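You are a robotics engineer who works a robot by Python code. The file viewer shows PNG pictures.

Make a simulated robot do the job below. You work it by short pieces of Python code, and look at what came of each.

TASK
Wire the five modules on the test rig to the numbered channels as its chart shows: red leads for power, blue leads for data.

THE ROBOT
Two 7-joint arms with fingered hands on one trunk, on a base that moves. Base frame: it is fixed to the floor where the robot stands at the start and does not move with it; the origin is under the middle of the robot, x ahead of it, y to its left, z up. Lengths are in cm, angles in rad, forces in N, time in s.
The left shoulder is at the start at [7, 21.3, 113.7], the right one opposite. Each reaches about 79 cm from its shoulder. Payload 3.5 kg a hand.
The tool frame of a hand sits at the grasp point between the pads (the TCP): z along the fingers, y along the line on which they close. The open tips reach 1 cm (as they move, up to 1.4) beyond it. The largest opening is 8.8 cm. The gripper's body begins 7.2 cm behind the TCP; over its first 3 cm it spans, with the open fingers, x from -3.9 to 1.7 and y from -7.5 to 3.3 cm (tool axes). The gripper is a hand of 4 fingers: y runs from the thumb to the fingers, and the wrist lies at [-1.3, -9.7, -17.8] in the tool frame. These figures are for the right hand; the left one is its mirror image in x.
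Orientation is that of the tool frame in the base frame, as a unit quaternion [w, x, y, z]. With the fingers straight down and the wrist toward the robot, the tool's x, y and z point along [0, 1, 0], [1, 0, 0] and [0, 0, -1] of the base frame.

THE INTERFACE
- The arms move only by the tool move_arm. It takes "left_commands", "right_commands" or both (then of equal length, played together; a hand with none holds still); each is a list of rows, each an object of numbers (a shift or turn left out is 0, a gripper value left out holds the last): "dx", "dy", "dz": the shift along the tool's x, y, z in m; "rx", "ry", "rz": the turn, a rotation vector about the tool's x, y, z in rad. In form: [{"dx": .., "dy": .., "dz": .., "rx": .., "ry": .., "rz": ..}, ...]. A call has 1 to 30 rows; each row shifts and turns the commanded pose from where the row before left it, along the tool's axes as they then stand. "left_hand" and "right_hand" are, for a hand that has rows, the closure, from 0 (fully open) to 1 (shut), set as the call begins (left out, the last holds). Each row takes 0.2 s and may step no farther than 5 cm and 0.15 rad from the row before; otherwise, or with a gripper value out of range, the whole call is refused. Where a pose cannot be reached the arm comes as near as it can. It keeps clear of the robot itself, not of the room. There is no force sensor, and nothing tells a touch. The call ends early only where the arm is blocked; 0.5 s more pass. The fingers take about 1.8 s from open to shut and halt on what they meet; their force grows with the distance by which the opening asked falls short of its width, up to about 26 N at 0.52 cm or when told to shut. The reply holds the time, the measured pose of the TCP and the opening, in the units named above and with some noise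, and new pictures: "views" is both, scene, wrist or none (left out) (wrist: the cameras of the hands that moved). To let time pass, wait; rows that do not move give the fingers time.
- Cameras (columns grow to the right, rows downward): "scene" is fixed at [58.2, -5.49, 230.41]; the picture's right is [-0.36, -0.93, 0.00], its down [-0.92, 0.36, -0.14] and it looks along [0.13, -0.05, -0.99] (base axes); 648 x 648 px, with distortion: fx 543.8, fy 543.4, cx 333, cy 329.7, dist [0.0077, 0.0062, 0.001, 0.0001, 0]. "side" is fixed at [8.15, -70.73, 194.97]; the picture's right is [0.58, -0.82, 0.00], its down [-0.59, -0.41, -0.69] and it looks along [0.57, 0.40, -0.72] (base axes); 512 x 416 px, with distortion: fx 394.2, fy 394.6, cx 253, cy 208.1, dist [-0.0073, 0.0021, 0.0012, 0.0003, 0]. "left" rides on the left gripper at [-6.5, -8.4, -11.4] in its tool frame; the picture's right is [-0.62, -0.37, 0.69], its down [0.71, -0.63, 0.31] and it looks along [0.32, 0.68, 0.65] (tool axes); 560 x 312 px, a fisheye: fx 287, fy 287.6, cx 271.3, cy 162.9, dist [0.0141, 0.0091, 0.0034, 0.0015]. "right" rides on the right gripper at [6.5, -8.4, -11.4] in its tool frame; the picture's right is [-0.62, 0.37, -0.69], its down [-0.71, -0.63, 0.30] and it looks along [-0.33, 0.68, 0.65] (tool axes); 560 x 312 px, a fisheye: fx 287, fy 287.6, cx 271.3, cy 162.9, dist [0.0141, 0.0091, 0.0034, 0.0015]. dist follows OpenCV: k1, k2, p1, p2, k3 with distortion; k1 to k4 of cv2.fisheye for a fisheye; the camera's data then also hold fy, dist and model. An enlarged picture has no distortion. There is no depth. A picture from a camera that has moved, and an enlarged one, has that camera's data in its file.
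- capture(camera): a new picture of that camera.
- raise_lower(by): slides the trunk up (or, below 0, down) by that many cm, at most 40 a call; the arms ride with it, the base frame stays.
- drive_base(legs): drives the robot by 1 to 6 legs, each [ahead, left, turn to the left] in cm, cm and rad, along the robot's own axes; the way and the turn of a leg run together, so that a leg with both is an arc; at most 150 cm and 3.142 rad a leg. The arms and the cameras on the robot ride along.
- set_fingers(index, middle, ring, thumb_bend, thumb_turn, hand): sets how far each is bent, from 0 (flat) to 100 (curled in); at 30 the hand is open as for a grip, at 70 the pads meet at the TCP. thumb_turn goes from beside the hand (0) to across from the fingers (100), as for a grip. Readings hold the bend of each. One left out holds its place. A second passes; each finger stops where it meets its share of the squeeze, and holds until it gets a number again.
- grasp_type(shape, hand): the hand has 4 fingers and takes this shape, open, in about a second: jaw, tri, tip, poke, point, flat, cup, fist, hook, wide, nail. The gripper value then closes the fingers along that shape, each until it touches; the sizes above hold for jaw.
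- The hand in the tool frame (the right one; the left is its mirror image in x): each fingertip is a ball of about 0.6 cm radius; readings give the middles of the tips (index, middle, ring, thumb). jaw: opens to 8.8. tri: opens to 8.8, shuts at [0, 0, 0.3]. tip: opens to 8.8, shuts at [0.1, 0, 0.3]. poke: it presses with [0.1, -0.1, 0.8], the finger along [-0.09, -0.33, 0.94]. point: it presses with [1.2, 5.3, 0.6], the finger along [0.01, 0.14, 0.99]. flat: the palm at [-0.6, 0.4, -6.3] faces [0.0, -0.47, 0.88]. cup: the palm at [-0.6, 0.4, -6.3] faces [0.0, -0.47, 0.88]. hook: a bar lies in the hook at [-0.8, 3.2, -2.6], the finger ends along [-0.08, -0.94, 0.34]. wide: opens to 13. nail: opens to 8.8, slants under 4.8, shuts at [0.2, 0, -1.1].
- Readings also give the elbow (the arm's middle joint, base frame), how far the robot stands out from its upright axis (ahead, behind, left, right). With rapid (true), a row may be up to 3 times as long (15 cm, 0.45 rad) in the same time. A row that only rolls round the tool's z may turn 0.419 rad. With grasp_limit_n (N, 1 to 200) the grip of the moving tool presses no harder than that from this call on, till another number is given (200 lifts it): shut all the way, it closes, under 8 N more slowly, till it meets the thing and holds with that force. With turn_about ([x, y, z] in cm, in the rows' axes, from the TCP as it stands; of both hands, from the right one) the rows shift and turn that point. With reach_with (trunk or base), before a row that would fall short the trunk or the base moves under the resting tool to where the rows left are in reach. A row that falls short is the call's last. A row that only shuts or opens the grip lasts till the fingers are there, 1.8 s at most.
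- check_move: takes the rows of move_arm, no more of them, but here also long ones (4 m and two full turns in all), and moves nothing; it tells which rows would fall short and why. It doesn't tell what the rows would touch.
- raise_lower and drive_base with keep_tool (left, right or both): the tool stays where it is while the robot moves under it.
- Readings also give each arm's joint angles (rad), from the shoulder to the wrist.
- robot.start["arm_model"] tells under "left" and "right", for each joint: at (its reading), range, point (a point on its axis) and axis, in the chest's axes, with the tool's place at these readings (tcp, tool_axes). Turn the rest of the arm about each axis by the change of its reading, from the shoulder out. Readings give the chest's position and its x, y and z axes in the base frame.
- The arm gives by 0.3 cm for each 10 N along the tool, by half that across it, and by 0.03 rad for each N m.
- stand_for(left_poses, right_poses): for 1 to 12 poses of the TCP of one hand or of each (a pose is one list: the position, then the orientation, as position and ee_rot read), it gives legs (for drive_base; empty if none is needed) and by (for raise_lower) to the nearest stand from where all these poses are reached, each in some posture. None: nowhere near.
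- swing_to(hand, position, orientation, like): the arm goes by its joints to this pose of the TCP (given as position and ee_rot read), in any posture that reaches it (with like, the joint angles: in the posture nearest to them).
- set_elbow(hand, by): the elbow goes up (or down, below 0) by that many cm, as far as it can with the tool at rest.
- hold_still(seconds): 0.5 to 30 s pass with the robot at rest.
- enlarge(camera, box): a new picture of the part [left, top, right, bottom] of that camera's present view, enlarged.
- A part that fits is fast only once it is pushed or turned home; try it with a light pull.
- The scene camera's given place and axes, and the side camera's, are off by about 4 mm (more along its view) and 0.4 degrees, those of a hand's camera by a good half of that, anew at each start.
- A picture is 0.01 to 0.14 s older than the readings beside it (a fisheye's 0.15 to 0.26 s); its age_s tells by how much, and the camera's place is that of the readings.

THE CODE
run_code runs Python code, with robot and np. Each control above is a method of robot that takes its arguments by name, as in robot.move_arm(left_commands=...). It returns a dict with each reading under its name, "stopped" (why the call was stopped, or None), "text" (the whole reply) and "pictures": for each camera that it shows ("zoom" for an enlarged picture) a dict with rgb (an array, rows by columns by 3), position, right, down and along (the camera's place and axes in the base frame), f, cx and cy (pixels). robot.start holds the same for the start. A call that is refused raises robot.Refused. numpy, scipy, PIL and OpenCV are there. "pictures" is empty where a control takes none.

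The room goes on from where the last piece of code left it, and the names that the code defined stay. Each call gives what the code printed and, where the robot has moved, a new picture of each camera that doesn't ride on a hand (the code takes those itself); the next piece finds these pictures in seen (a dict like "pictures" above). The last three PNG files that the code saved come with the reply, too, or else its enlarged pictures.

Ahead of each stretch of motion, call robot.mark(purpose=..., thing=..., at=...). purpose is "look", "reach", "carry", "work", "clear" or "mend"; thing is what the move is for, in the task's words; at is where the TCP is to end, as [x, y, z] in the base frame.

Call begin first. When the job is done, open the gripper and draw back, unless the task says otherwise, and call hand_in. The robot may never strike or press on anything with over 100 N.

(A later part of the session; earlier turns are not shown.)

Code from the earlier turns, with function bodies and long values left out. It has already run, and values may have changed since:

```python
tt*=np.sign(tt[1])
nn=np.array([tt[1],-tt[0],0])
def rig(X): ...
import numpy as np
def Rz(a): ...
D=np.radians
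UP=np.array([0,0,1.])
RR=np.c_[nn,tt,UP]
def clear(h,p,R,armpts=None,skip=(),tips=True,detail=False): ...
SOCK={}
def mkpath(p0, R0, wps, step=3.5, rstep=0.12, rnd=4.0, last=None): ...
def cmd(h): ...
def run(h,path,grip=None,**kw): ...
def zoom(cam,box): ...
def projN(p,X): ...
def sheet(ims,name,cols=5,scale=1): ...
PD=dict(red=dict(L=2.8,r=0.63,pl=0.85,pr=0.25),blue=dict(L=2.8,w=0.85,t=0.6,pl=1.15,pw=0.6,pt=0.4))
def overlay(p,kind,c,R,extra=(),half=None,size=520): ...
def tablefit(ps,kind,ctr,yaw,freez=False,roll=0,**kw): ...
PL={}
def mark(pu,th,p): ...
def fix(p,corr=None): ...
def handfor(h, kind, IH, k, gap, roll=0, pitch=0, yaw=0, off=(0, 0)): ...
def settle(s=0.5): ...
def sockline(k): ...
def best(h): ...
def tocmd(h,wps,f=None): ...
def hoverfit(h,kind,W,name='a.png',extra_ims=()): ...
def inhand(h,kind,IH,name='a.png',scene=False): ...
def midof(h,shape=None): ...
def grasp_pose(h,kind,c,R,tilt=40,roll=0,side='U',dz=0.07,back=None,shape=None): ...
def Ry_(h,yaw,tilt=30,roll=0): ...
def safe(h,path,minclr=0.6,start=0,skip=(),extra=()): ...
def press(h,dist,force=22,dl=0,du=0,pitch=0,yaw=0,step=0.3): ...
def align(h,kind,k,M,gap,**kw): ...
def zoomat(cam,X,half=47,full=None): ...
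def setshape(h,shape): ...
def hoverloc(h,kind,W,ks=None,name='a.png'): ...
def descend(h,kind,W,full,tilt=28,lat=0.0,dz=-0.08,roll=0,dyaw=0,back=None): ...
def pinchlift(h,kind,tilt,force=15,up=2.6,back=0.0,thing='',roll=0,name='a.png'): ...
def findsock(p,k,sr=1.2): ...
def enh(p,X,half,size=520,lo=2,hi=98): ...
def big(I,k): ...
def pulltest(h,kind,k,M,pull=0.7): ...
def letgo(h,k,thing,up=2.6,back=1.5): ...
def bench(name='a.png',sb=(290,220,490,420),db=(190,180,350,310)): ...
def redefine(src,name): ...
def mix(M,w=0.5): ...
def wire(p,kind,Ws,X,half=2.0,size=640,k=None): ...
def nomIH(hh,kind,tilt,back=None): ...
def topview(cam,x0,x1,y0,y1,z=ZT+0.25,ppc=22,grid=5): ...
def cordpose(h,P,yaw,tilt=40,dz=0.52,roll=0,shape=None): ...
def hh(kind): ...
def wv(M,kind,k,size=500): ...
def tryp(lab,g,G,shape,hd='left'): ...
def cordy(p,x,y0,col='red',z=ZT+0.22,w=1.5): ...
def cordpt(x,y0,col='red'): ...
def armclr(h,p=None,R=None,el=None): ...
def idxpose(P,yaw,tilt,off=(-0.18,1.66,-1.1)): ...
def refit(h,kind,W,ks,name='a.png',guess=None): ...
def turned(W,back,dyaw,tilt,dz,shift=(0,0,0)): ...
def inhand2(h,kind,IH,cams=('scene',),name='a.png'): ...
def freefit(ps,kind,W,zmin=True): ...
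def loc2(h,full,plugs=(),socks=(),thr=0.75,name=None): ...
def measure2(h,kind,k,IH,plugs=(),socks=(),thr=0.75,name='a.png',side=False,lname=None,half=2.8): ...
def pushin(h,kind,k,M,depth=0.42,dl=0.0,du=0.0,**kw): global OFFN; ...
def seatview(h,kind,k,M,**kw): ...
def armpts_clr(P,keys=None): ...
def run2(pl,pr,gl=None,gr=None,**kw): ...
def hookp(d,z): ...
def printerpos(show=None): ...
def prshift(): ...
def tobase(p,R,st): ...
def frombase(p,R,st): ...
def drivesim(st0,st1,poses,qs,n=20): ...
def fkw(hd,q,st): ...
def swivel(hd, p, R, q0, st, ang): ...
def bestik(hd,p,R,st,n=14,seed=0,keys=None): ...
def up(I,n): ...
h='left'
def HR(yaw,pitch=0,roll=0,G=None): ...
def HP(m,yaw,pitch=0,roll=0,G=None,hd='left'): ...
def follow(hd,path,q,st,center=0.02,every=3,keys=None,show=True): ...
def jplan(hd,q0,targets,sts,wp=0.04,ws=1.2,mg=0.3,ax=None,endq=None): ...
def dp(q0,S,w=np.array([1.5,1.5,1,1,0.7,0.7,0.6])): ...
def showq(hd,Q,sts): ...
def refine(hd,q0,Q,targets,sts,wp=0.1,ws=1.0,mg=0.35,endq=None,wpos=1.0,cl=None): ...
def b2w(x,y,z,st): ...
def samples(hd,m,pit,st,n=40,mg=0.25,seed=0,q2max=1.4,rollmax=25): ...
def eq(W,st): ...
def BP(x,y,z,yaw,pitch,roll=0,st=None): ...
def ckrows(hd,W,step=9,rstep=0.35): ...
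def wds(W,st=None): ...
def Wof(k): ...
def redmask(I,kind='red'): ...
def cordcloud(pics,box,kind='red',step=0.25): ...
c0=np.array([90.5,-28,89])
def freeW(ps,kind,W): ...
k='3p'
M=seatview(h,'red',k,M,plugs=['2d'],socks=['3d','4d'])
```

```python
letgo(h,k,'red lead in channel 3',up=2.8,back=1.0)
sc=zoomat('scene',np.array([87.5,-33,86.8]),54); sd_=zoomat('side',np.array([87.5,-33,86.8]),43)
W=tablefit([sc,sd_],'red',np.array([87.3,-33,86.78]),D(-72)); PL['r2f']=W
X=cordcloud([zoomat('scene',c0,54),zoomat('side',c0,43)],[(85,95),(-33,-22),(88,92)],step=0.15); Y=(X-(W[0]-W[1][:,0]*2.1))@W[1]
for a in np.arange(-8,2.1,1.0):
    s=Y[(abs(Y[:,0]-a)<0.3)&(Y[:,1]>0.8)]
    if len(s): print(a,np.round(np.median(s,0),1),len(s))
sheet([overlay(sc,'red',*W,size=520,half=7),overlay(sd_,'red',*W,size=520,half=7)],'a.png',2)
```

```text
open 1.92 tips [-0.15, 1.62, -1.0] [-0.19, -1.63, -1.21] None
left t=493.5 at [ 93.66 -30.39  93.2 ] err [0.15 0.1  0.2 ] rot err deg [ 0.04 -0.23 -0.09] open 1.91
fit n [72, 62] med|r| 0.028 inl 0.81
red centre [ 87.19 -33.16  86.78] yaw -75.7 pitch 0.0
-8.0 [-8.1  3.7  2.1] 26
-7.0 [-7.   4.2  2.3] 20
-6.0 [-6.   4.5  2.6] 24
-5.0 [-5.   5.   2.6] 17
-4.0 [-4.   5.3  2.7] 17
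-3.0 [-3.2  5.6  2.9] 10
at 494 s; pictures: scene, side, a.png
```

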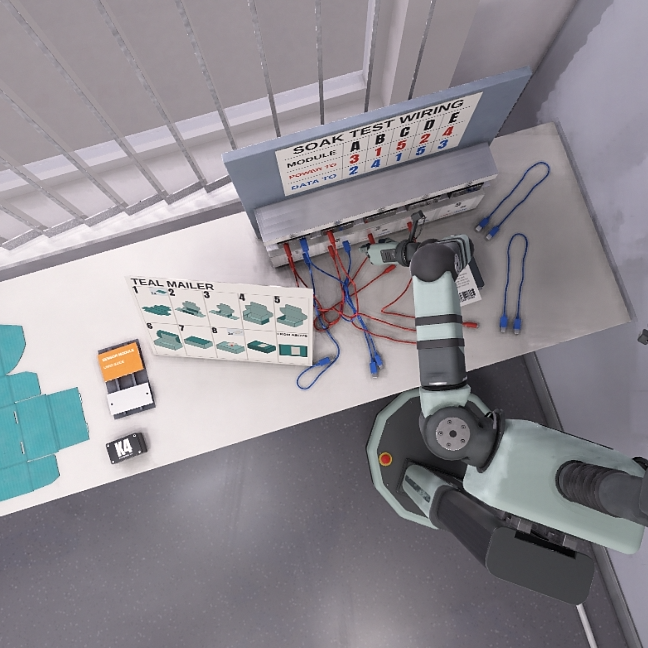

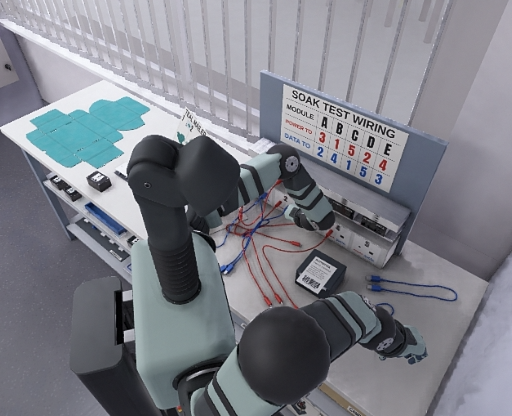

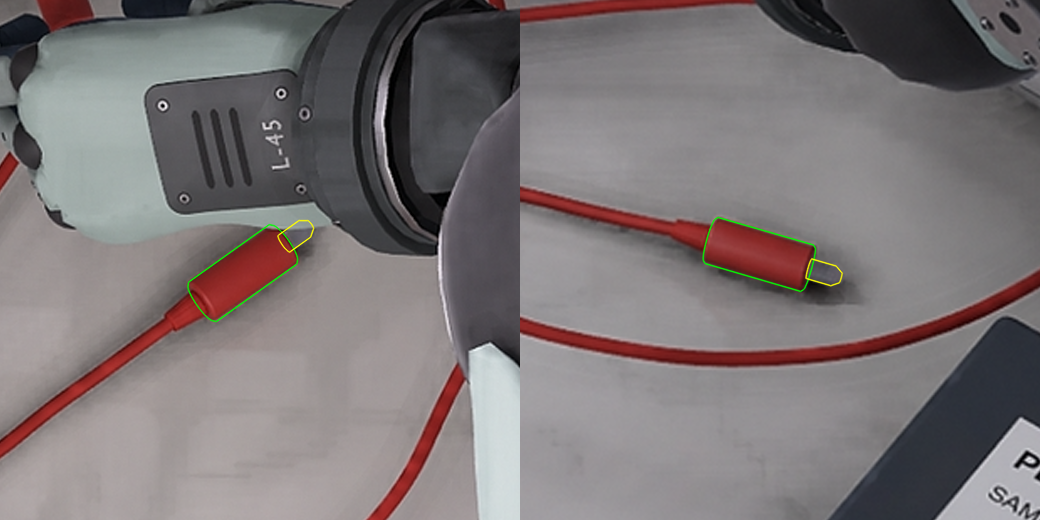

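```python
def gpose(h,kind,W,tilt,back,dz,dyaw=0):
    g,G=grasp_pose(h,kind,*W,tilt=tilt,dz=dz,back=back); m=g+G@midof(h); Q=Rz(D(dyaw)); return m+Q@(g-m),Q@G
def gohover(h,kind,W,Wp,thing,grip,tilt,back,dz,dyaw=0,up=2.3,step=3.0,rstep=0.12,minclr=0.6,rnd=2.0):
    g,G=gpose(h,kind,W,tilt,back,dz,dyaw); print('grasp clr',clear(h,g,G,detail=True,tips=False))
    path=mkpath(*cmd(h),tocmd(h,list(Wp)+[(g+UP*(up+2.5),G),(g+UP*up,G)]),step=step,rstep=rstep,rnd=rnd)
    safe(h,path,minclr=minclr,extra=tocmd(h,[(g,G)]))
    mark('reach',thing,g); run(h,path,grip=grip); settle()
    return hoverfit(h,kind,W,extra_ims=[zoomat('scene',W[0],54)['rgb']])
RG=dict(tilt=28.5,back=2.1,dz=-0.05,dyaw=-1.5)
W,full=gohover(h,'red',W,[(np.array([89.5,-32.5,94.5]),Ry_(h,-40,29))],'free end of the red lead from channel 2',0.78,step=2.0,**RG)
```

```text
grasp clr {'table': 0.3, 'rig': 6.0, 'plug2d': 5.7, 'plug3p': 2.9}
left 14 rows; worst clr (2.47, 'table', 13) min margin 0.46 max err 0.00 q [ 1.81  0.46 -0.37  1.93 -0.49  0.9   0.42] elbow [ 75.53 -29.91 131.51]
every row is in reach
left t=497.2 at [ 86.96 -32.84  87.91] err [0.09 0.08 0.07] rot err deg [ 0.02 -0.31  0.02] open 1.91
fit n [56] med|r| 0.002 inl 1.00
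camera shift [ 0.02 -0.13 -0.05] prior [-0.05  0.04 -0.02] dyaw -0.7 tips in plug frame [array([-1.88,  1.55,  2.06]), array([-1.98, -1.7 ,  2.27])]
at 498 s; pictures: scene, side, a.png
```

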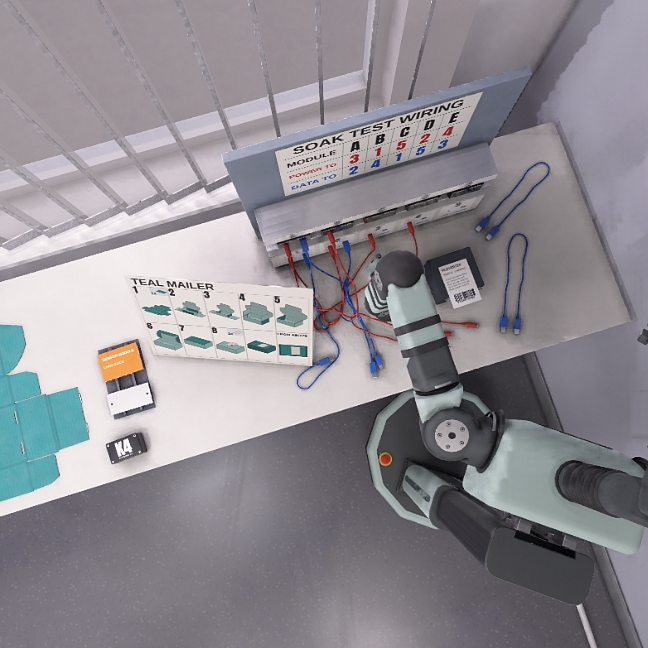

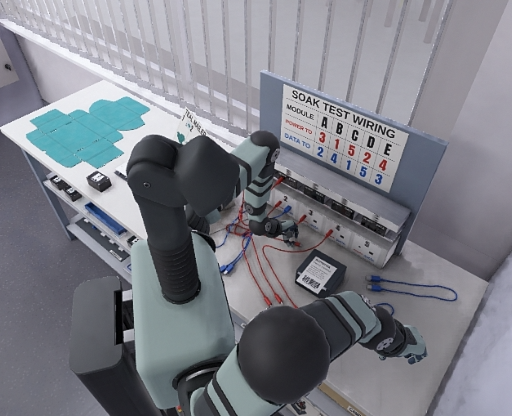

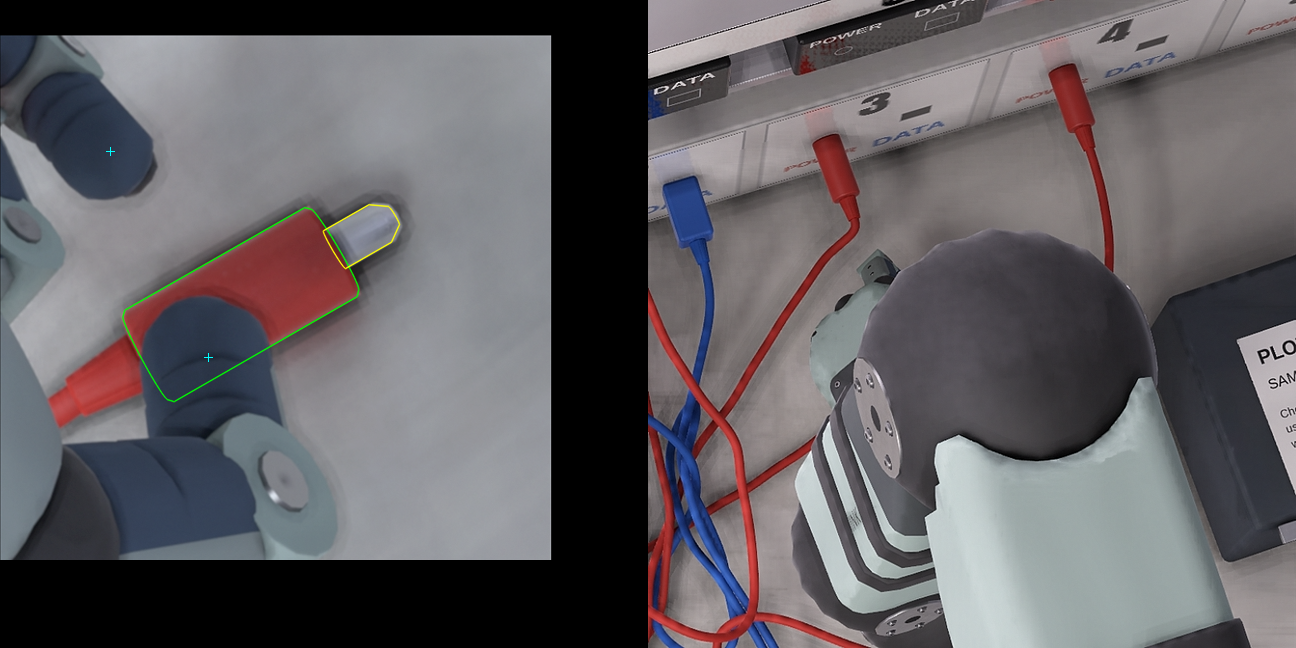

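```python
descend(h,'red',W,full,tilt=28.5,dz=-0.08,dyaw=-1.5,back=2.15)
IH=pinchlift(h,'red',28.5,force=15,up=2.6,thing='red lead from channel 2 to module D')
```

```text
clr {'table': 0.2, 'rig': 6.0, 'plug2d': 5.7, 'plug3p': 2.9}
left t=499.3 at [ 87.06 -32.72  85.6 ] err [ 0.18 -0.02  0.03] rot err deg [ 0.04 -0.2  -0.02] open 1.96
open 1.16 tips [-0.28, 0.99, -0.99] [-0.18, -1.33, -1.14] None
left t=501.5 at [ 86.93 -32.77  88.1 ] err [ 0.05 -0.07 -0.07] rot err deg [-0.06 -0.11  0.04] open 0.86
fit n [60] med|r| 0.002 inl 1.00
in hand: pinch at [-2.04  0.02 -0.14] tilt 27.2 yaw -2.8 roll 0.0 bias -0.009
at 502 s; pictures: scene, side, a.png
```

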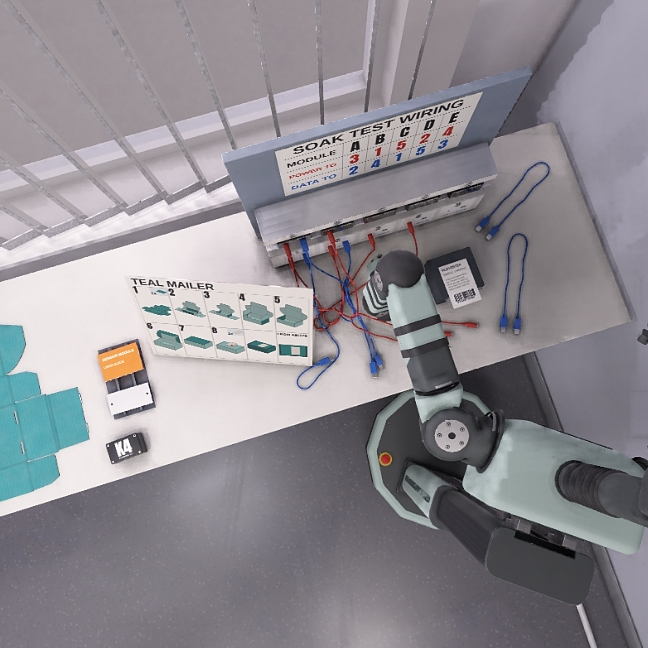

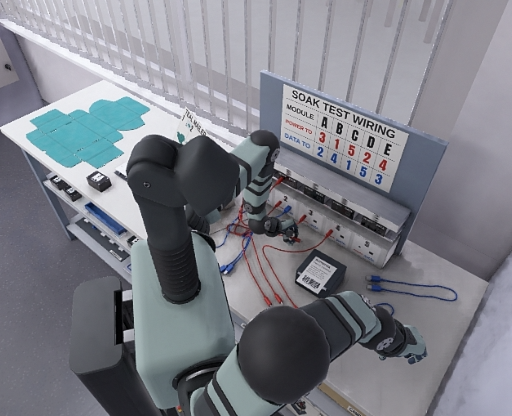

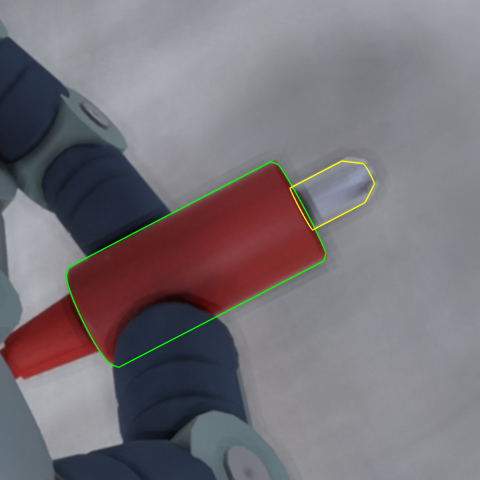

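```python
k='Dp'; GI=IH[1].T
def HPI(m,yaw,pitch=0,roll=0,hd=None,IH_=None):
    hd=hd or h; I_=IH_ or IH; return HP(m,yaw,pitch,roll,G=I_[1].T,hd=hd)
Wp=[HPI((87,-36.5,94.5),-76,14),HPI((87,-42,100.5),-62,20)]
path=mkpath(*cmd(h),tocmd(h,Wp),step=1.7,rstep=0.1,rnd=2); safe(h,path,minclr=1.5)
mark('carry','red lead from channel 2 to module D',path[-1][0]); run(h,path); settle()
IH1,I=inhand(h,'red',IH,name=None)
def knot(name='a.png'):
    z1=zoom('scene',[300,222,420,342]); z2=zoom('side',[212,160,332,280]); sheet([up(z1['rgb'],900),up(z2['rgb'],900)],name,2)
knot()
```

```text
left 11 rows; worst clr (2.59, 'plug3p', 0) min margin 0.36 max err 0.00 q [2.03 0.83 0.41 2.16 0.69 1.11 1.02] elbow [ 75.4  -20.71 134.91]
every row is in reach
left t=504.5 at [ 87.3  -42.58  99.72] err [ 0.1  -0.06  0.12] rot err deg [-0.18 -0.07 -0.14] open 0.86
fit n [58] med|r| 0.003 inl 0.95
in hand: pinch at [-2.08  0.03 -0.08] tilt 25.2 yaw -1.9 roll 0.1 bias -0.006
at 507 s; pictures: scene, side, a.png
```

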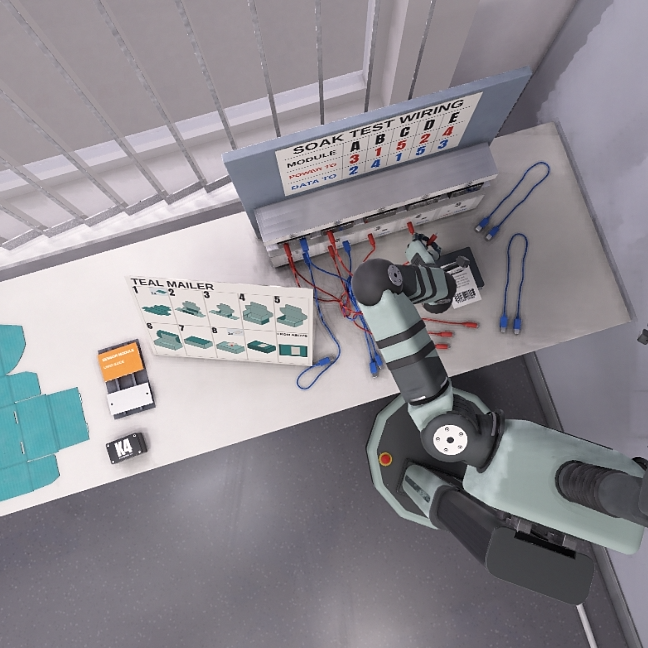

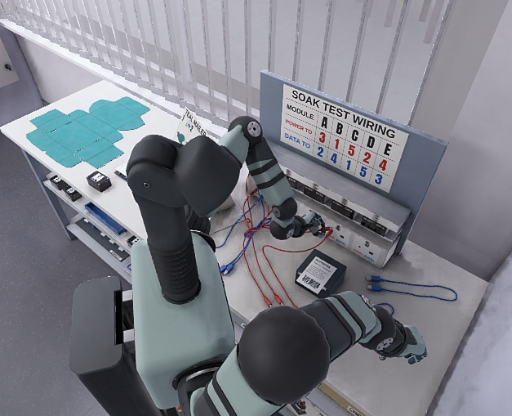

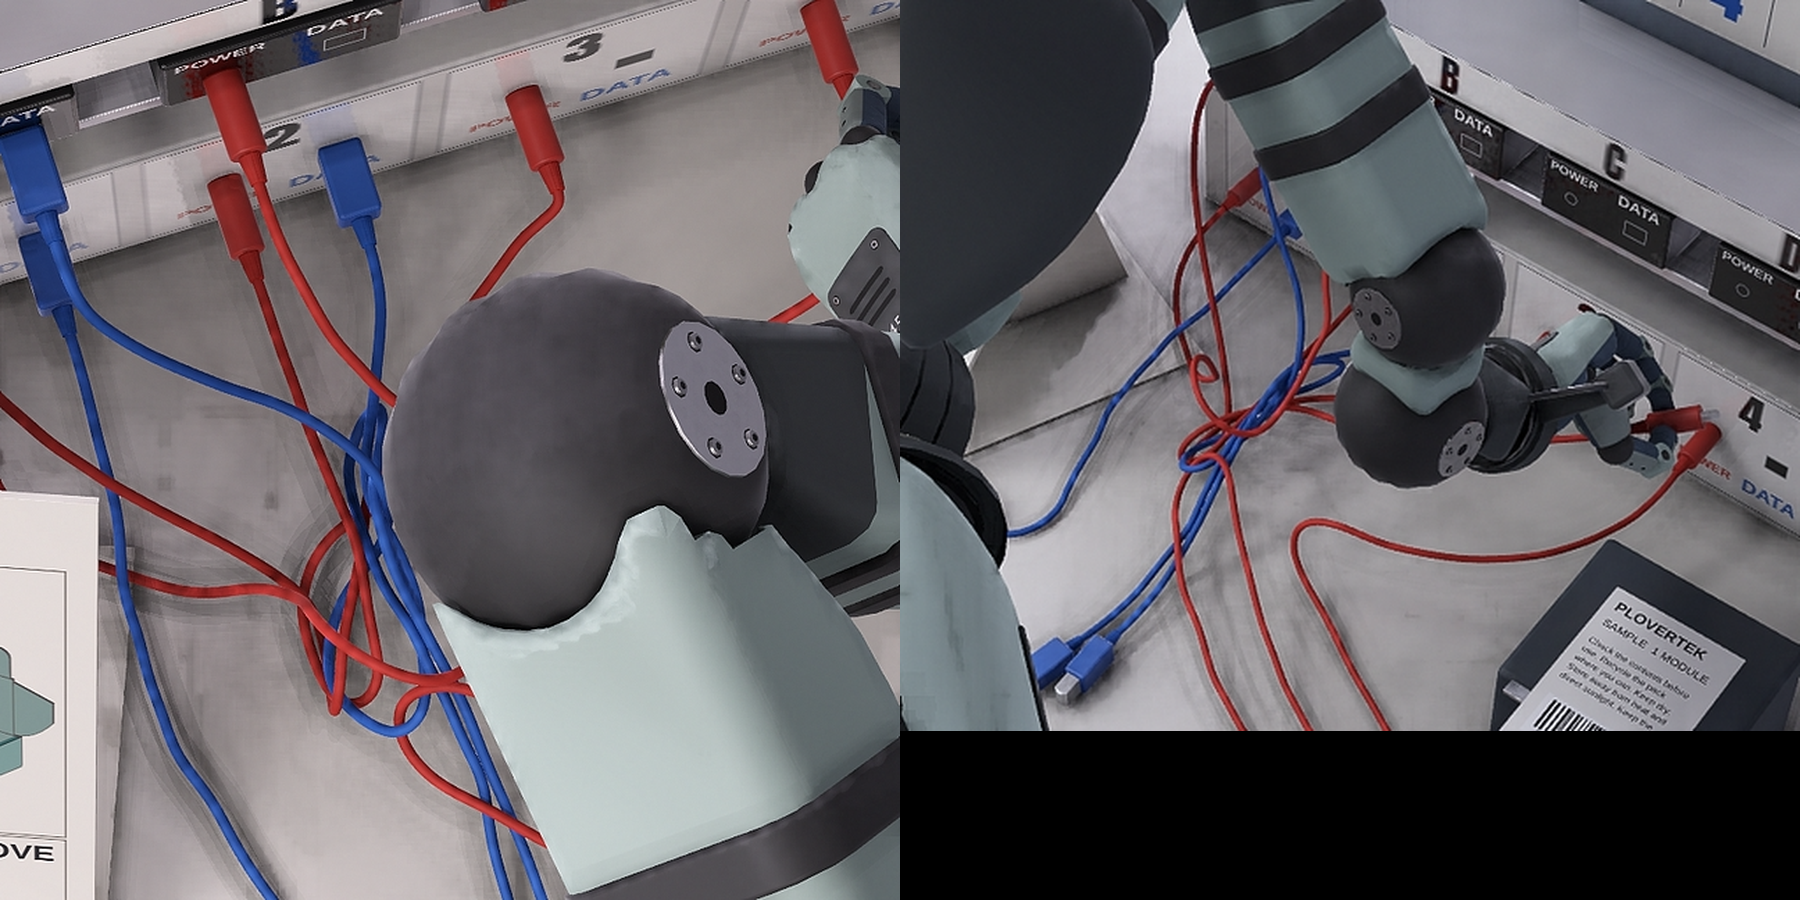

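```python
IH=IH1
def carry2(h,kind,k,IH,Wp,thing,gap=0.9,pre=(2.0,0,0.6),step=2.4,rstep=0.11,minclr=0.6,rnd=2.0,**kw):
    t=handfor(h,kind,IH,k,gap,**kw); print('seated clr',clear(h,*handfor(h,kind,IH,k,-PD[kind]['pl'],**kw),detail=True))
    b=(t[0]-nn*pre[0]+tt*pre[1]+UP*pre[2],t[1]); path=mkpath(*cmd(h),tocmd(h,list(Wp)+[b,t]),step=step,rstep=rstep,rnd=rnd)
    safe(h,path,minclr=minclr,extra=[(path[-1][0]+nn*(gap+PD[kind]['pl']+0.8),path[-1][1])])
    mark('carry',thing,t[0]); run(h,path); settle()
carry2(h,'red',k,IH,[HPI((89,-42.5,102.7),-30,10)],'red lead from channel 2 to module D',step=1.8,pre=(1.5,0,0.3))
KM=dict(plugs=['Bp','3p','4p'],socks=['Dp','Cd','Cp','Dd'])
M=measure2(h,'red',k,IH,lname='b.png',**KM)
```

```text
seated clr {'rigtop': 1.9, 'mod2': 2.3, 'mod3': 1.4, 'mod4': 5.3}
left 12 rows; worst clr (3.33, 'mod3', 11) min margin 0.38 max err 0.00 q [ 1.99 -0.    0.09  1.4   1.   -0.5   1.88] elbow [ 67.87 -42.27 137.46]
every row is in reach
left t=509.8 at [ 92.55 -41.43 101.4 ] err [ 0.17 -0.18 -0.06] rot err deg [-0.15 -0.42 -0.05] open 0.86
loc2 [('Bp', 61, 0.027), ('3p', 59, 0.027), ('4p', 61, 0.016)] shift [ 0.07 -0.04  0.04] rot [0.06 0.08 0.03]
wrist tip vs Dp : depth -0.90 left -0.17 up 0.27 | yaw -1.6 pitch 7.7 roll 0.2 | face gap 1.78
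fit n [46, 41] med|r| 0.004 inl 0.99
in hand: pinch at [-2.13  0.07 -0.1 ] tilt 15.5 yaw -5.1 roll 0.6 bias -0.009
both  tip vs Dp : depth -0.87 left -0.33 up 0.49 | yaw -3.2 pitch 9.7 roll 0.4 | face gap 1.74
at 510 s; pictures: scene, side, b.png, a.png
```

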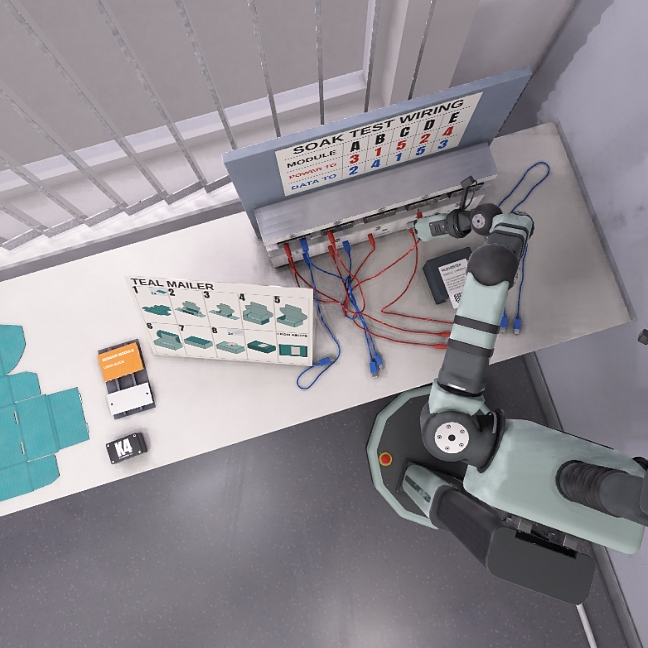

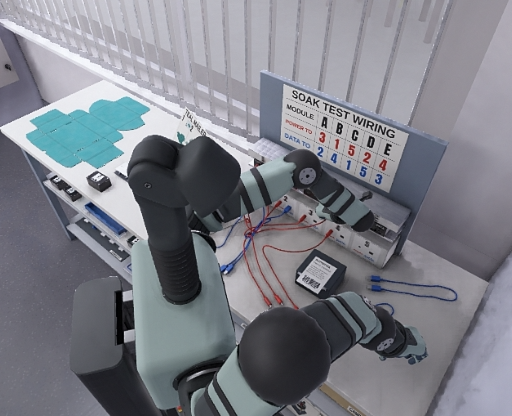

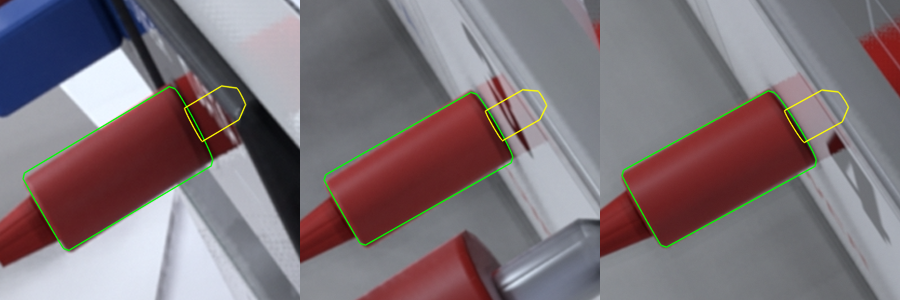

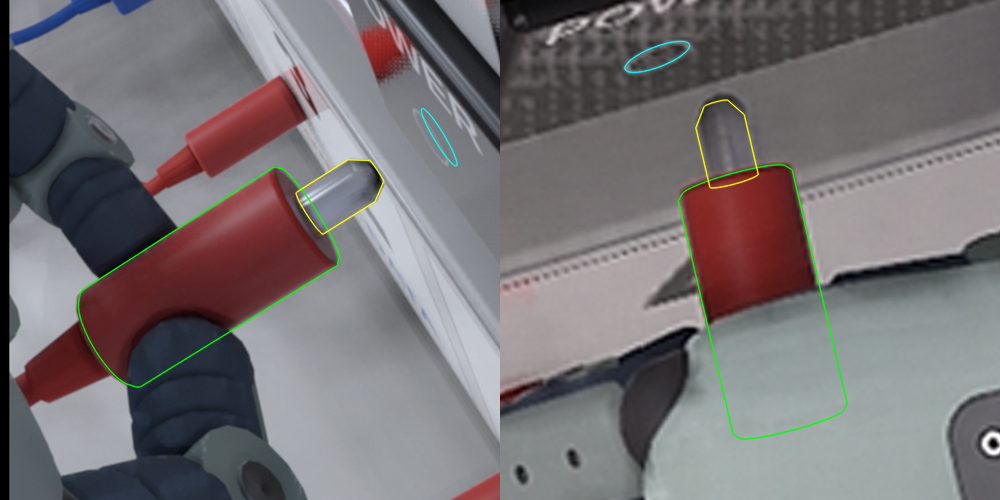

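```python
full=M['full']; ims=[]
for kk in ('Dp','Cd','Cp','Dd','4d','3d'):
    p=zoomat(h,SOCK[kk],60,full); p['dx']=full['dx']; X_,sc_,uv,J=findsock(p,kk); print(kk,round(sc_,2),uv,projN(fix(p),SOCK[kk]))
    I=overlay(p,'red',SOCK[kk]-nn*30,RR,extra=[sockline(kk)],size=330,half=1.5) if False else None
    I,info=enh(p,SOCK[kk],1.5,330)[:2] if isinstance(enh(p,SOCK[kk],1.5,330),tuple) else (None,None)
    ims.append(I)
sheet(ims,'a.png',6)
```

```text
Dp 0.69 [251.25 277.37] [259.62 277.34]
Cd 0.59 [266.66 293.9 ] [273.12 296.66]
Cp 0.65 [269.97 297.08] [281.74 303.4 ]
Dd 0.87 [231.21 246.69] [239.51 245.7 ]
4d 0.98 [250.57 405.03] [253.66 403.95]
3d 0.29 [252.68 256.92] [261.01 267.22]
at 510 s; pictures: a.png
```

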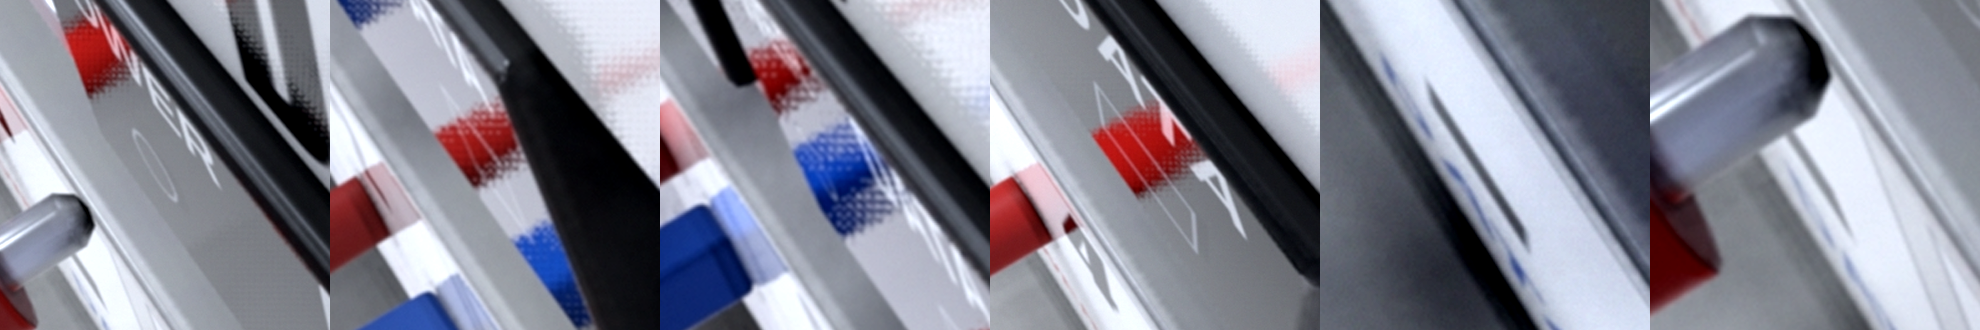

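```python
KM=dict(plugs=['Bp','4p'],socks=['Dp','Dd','4d'],thr=0.6)
M=measure2(h,'red',k,M['IHb'],**KM)
sc=M['scene']; X_,s_,uv,J=findsock(sc,'Dp'); print(s_,RR.T@(X_-SOCK['Dp'])); X_,s_,uv,J=findsock(sc,'Dd'); print(s_,RR.T@(X_-SOCK['Dd']))
print({kk:np.round(rig(SOCK[kk]),2) for kk in SOCK})
```

```text
loc2 [('Bp', 61, 0.032), ('4p', 60, 0.018), ('Dp', array([0.01, 0.01])), ('Dd', array([ 0.01, -0.  ])), ('4d', array([-0., -0.]))] shift [ 0.17 -0.08 -0.02] rot [ 0.11 -0.06  0.01]
wrist tip vs Dp : depth -0.87 left -0.29 up 0.36 | yaw -3.5 pitch 10.2 roll 0.6 | face gap 1.73
fit n [46, 41] med|r| 0.004 inl 0.98
in hand: pinch at [-2.09  0.05 -0.07] tilt 14.1 yaw -6.0 roll 0.8 bias -0.008
both  tip vs Dp : depth -0.85 left -0.37 up 0.48 | yaw -4.0 pitch 11.0 roll 0.7 | face gap 1.71
0.7480417191982269 [-0.   -0.02 -0.  ]
0.7973265051841736 [-0.    0.01 -0.05]
{'1p': array([ 0.  ,  0.  , 91.13]), '1d': array([ 0.  , -4.2 , 91.13]), 'Ap': array([  0.  ,   0.  , 102.64]), 'Ad': array([  0.  ,  -4.2 , 102.64]), '2p': array([ -0.  , -11.  ,  91.13]), '2d': array([ -0.  , -15.2 ,  91.13]), 'Bp': array([ -0.  , -11.  , 102.64]), 'Bd': array([ -0.  , -15.2 , 102.64]), '3p': array([  0.  , -22.  ,  91.13]), '3d': array([  0.  , -26.2 ,  91.13]), 'Cp': array([  0.  , -22.  , 102.64]), 'Cd': array([  0.  , -26.2 , 102.64]), '4p': array([ -0.  , -33.  ,  91.13]), '4d': array([ -0.  , -37.2 ,  91.13]), 'Dp': array([ -0.  , -33.  , 102.64]), 'Dd': array([ -0.  , -37.2 , 102.64]), '5p': array([  0.  , -44.  ,  91.13]), '5d': array([  0.  , -48.2 ,  91.13]), 'Ep': array([  0.  , -44.  , 102.64]), 'Ed': array([  0.  , -48.2 , 102.64])}
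at 510 s; pictures: a.png
```

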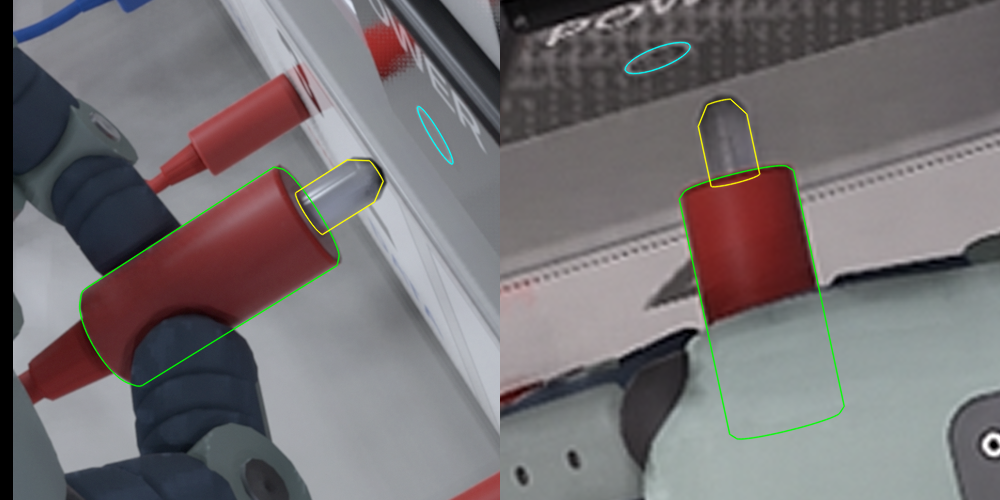

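```python
for pt in (0,-4,-6): print(pt,clear(h,*handfor(h,'red',M['IHb'],k,-0.88-0.4,pitch=pt),detail=True))
c_=clear(h,*handfor(h,'red',M['IHb'],k,-0.88-0.4,pitch=-4),detail=True); assert min(c_.values())>0.15
align(h,'red',k,M,0.25,pitch=-4,yaw=-1.5)
M=measure2(h,'red',k,M['IHb'],**KM)
```

```text
0 {'board': 4.5, 'rigtop': 1.1, 'mod2': 1.8, 'mod3': 0.7, 'mod4': 5.0}
-4 {'rig': 5.9, 'board': 5.4, 'rigtop': 1.2, 'mod2': 1.9, 'mod3': 0.7, 'mod4': 5.0}
-6 {'rig': 5.8, 'board': 5.8, 'rigtop': 1.2, 'mod2': 2.0, 'mod3': 0.7, 'mod4': 5.0}
seated clr {'rigtop': 1.7, 'mod2': 2.2, 'mod3': 1.2, 'mod4': 5.3}
left t=511.8 at [ 92.72 -41.1  101.34] err [-0.07 -0.04  0.03] rot err deg [-0.02 -0.19  0.13] open 0.86
loc2 [('Bp', 58, 0.035), ('Dp', array([-0.01, -0.04])), ('4d', array([0.  , 0.01]))] shift [0.01 0.47 0.07] rot [-0.28  0.11 -0.01]
wrist tip vs Dp : depth -0.45 left 0.52 up 0.08 | yaw -1.0 pitch 4.2 roll -1.1 | face gap 1.33
fit n [45, 7] med|r| 0.003 inl 0.94
in hand: pinch at [-2.09  0.05 -0.07] tilt 14.7 yaw -5.1 roll 0.7 bias -0.008
both  tip vs Dp : depth -0.40 left 0.50 up 0.12 | yaw -0.4 pitch 3.4 roll -1.2 | face gap 1.28
at 513 s; pictures: scene, side, a.png
```

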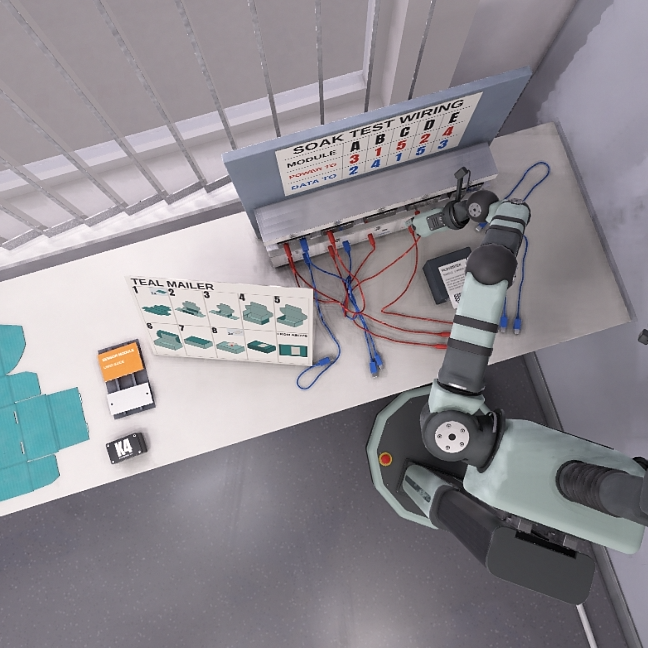

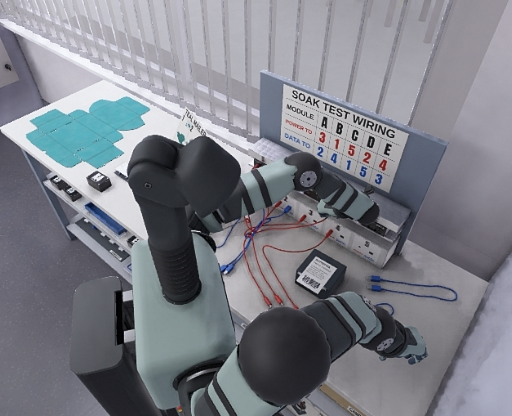

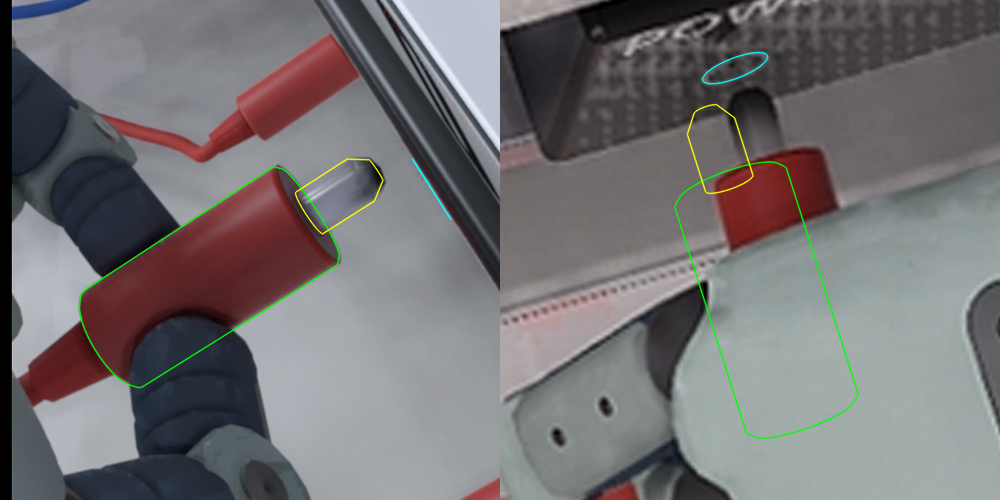

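```python
KM=dict(plugs=['Bp','3p','4p','2d'],socks=[])
M=measure2(h,'red',k,M['IH'],lname='b.png',**KM)
```

```text
loc2 [('Bp', 59, 0.031), ('3p', 58, 0.03), ('4p', 59, 0.013), ('2d', 63, 0.048)] shift [-0.01  0.02  0.05] rot [-0.02  0.02  0.06]
wrist tip vs Dp : depth -0.46 left 0.11 up 0.08 | yaw -1.1 pitch 4.1 roll -0.9 | face gap 1.34
fit n [43, 27] med|r| 0.003 inl 1.00
in hand: pinch at [-2.12  0.08 -0.1 ] tilt 14.2 yaw -5.5 roll 0.8 bias -0.009
both  tip vs Dp : depth -0.39 left 0.05 up 0.18 | yaw -0.9 pitch 3.9 roll -0.9 | face gap 1.27
at 513 s; pictures: b.png, a.png
```

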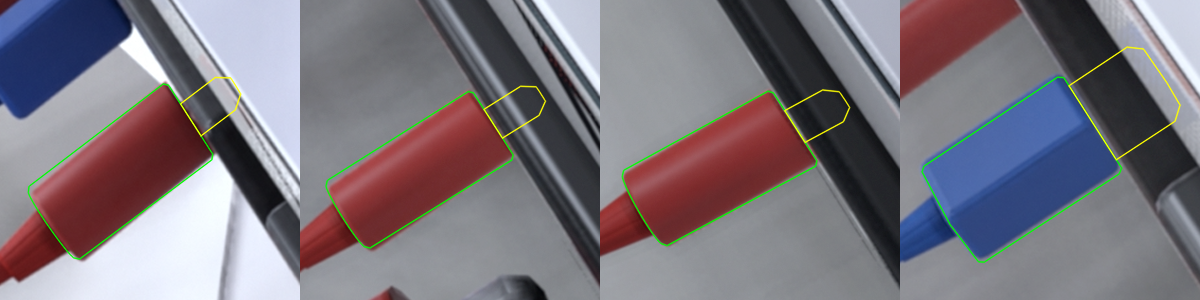

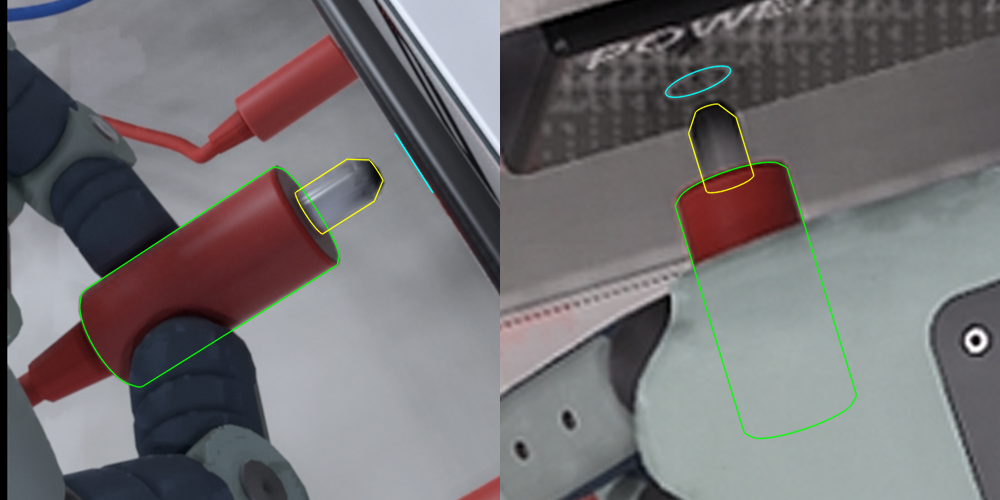

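```python
M['eb']=np.array([-0.37,0.04,0.15])
M=pushin(h,'red',k,M,0.45,0,0.02,**KM)
```

```text
left t=514.1 at [ 93.56 -41.17 101.1 ] err [-0.04 -0.   -0.08] rot err deg [ 0.09 -0.19  0.15] open 0.83
loc2 [('Bp', 57, 0.025), ('3p', 37, 0.037), ('4p', 38, 0.01), ('2d', 48, 0.054)] shift [0.01 0.   0.08] rot [0.03 0.03 0.08]
wrist tip vs Dp : depth -0.01 left -0.05 up 0.18 | yaw -6.5 pitch 10.8 roll -0.2 | face gap 0.87
fit n [43, 24] med|r| 0.004 inl 1.00
in hand: pinch at [-1.98  0.1  -0.15] tilt 14.6 yaw -6.0 roll 0.7 bias -0.010
both  tip vs Dp : depth 0.18 left 0.05 up 0.04 | yaw -1.3 pitch 3.5 roll -0.9 | face gap 0.69
load [ 0.09 -0.    0.04]
at 515 s; pictures: scene, side, a.png
```

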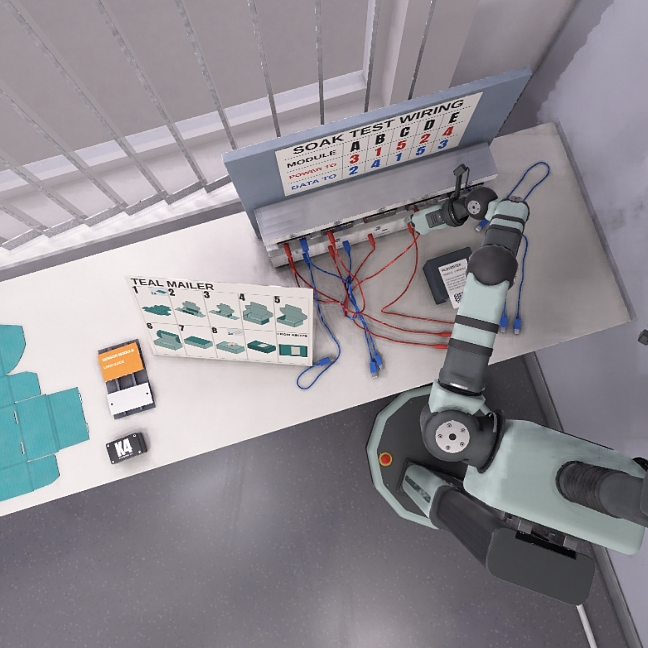

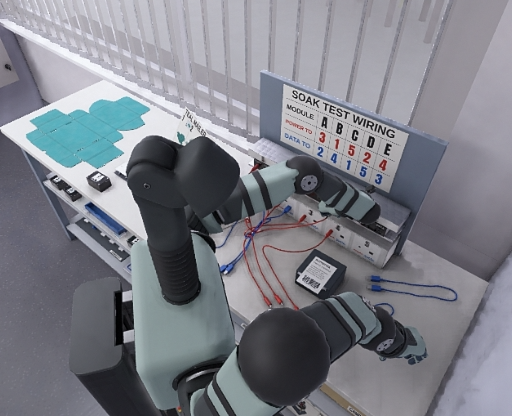

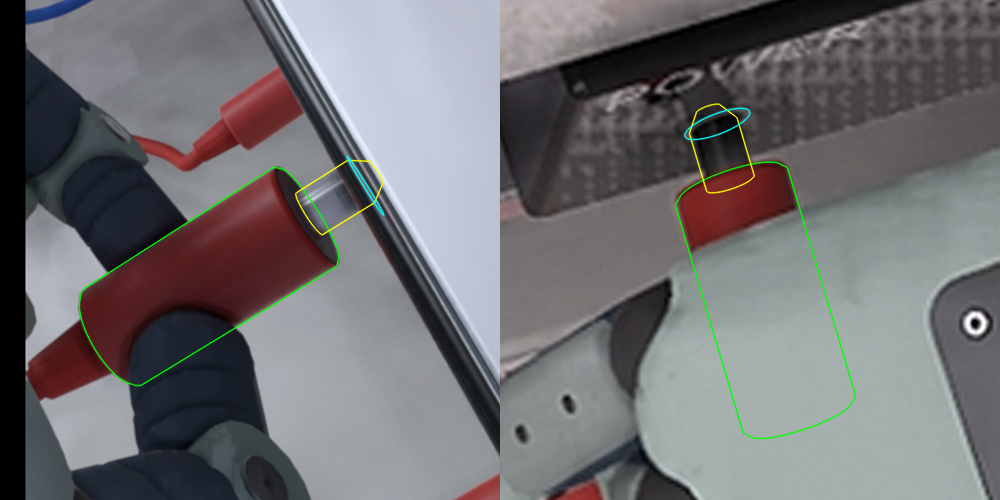

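```python
press(h,1.28,force=22,dl=-0.18,du=0.33,pitch=2.0)
KM=dict(plugs=['Bp','4p'],socks=[])
M=seatview(h,'red',k,M,**KM)
```

```text
left t=516.5 at [ 94.49 -41.38 101.35] err [-0.41  0.07 -0.16] rot err deg [-0.02  0.17  0.35] open 0.65
loc2 [('Bp', 56, 0.022), ('4p', 23, 0.009)] shift [-0.02  0.05 -0.03] rot [-0.02 -0.02  0.07]
wrist tip vs Dp : depth 0.52 left 0.08 up -0.03 | yaw 0.5 pitch -0.7 roll -0.8 | face gap 0.36
fit n [49, 5] med|r| 0.005 inl 0.91
in hand: pinch at [-1.46  0.04 -0.14] tilt 20.4 yaw -4.4 roll 0.1 bias -0.013
both  tip vs Dp : depth 0.54 left 0.03 up 0.04 | yaw 0.4 pitch -0.7 roll -0.8 | face gap 0.34
load [ 0.53 -0.03  0.15]
{'rigtop': 1.4, 'mod2': 2.1, 'mod3': 0.9, 'mod4': 5.1}
at 517 s; pictures: scene, side, a.png
```

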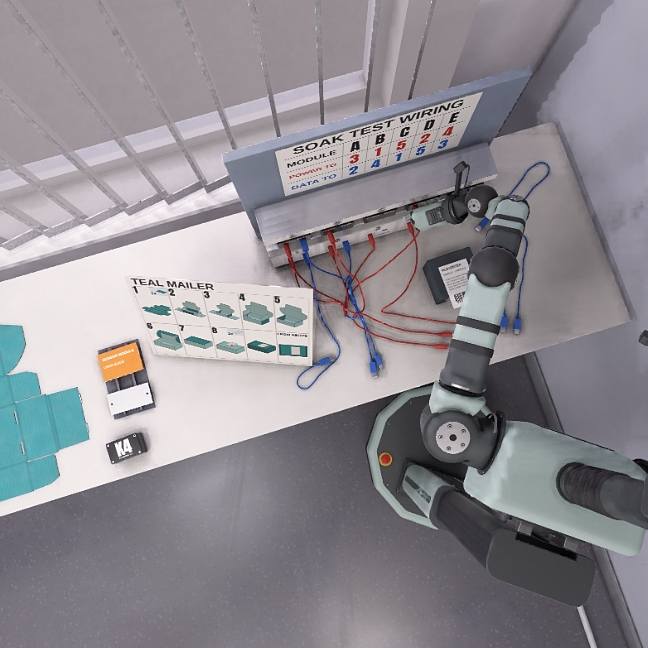

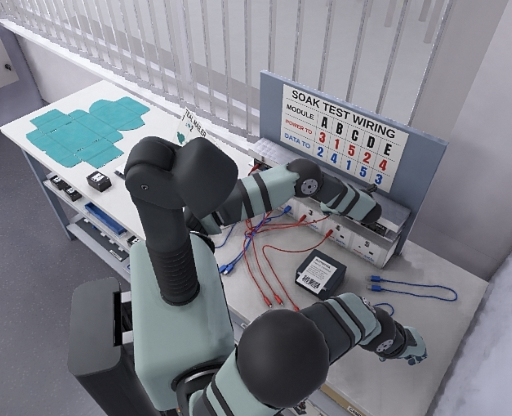

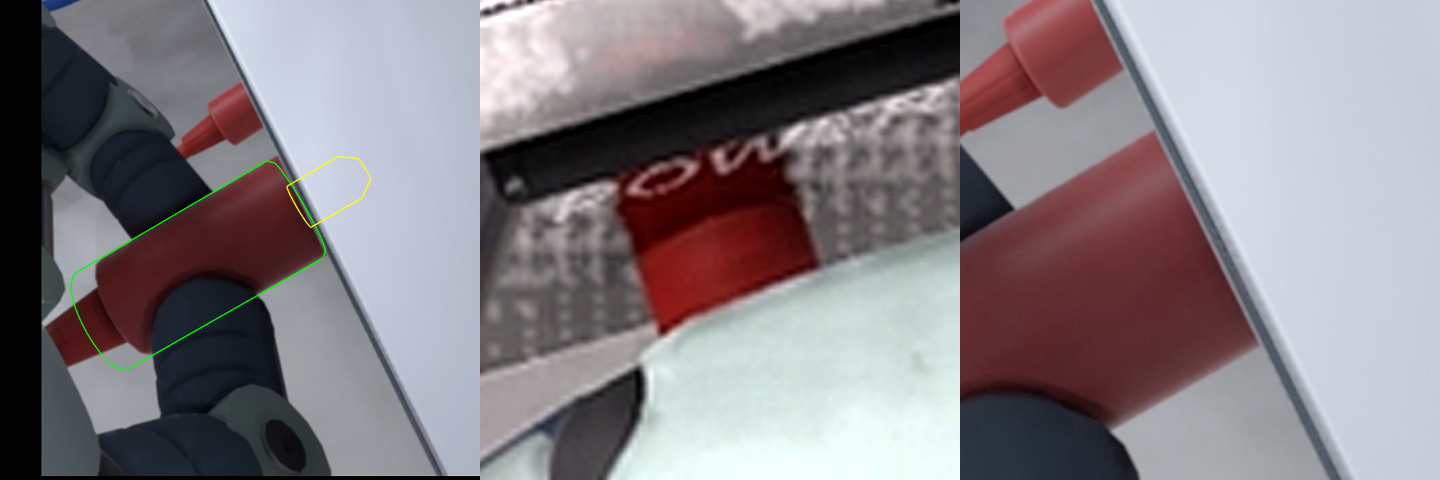

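```python
sheet([overlay(M['pz'],'red',SOCK[k],RR,size=480,half=2.8),overlay(M['scene'],'red',SOCK[k],RR,size=480,half=2.8)],'b.png',2)
pulltest(h,'red',k,M,pull=0.7)
```

```text
left t=518.6 at [ 94.02 -41.35 101.35] err [ 0.34 -0.02 -0.1 ] rot err deg [0.04 0.05 0.01] open 0.73
hand moved [-0.52  0.04 -0.02]
at 519 s; pictures: scene, side, b.png, a.png
```

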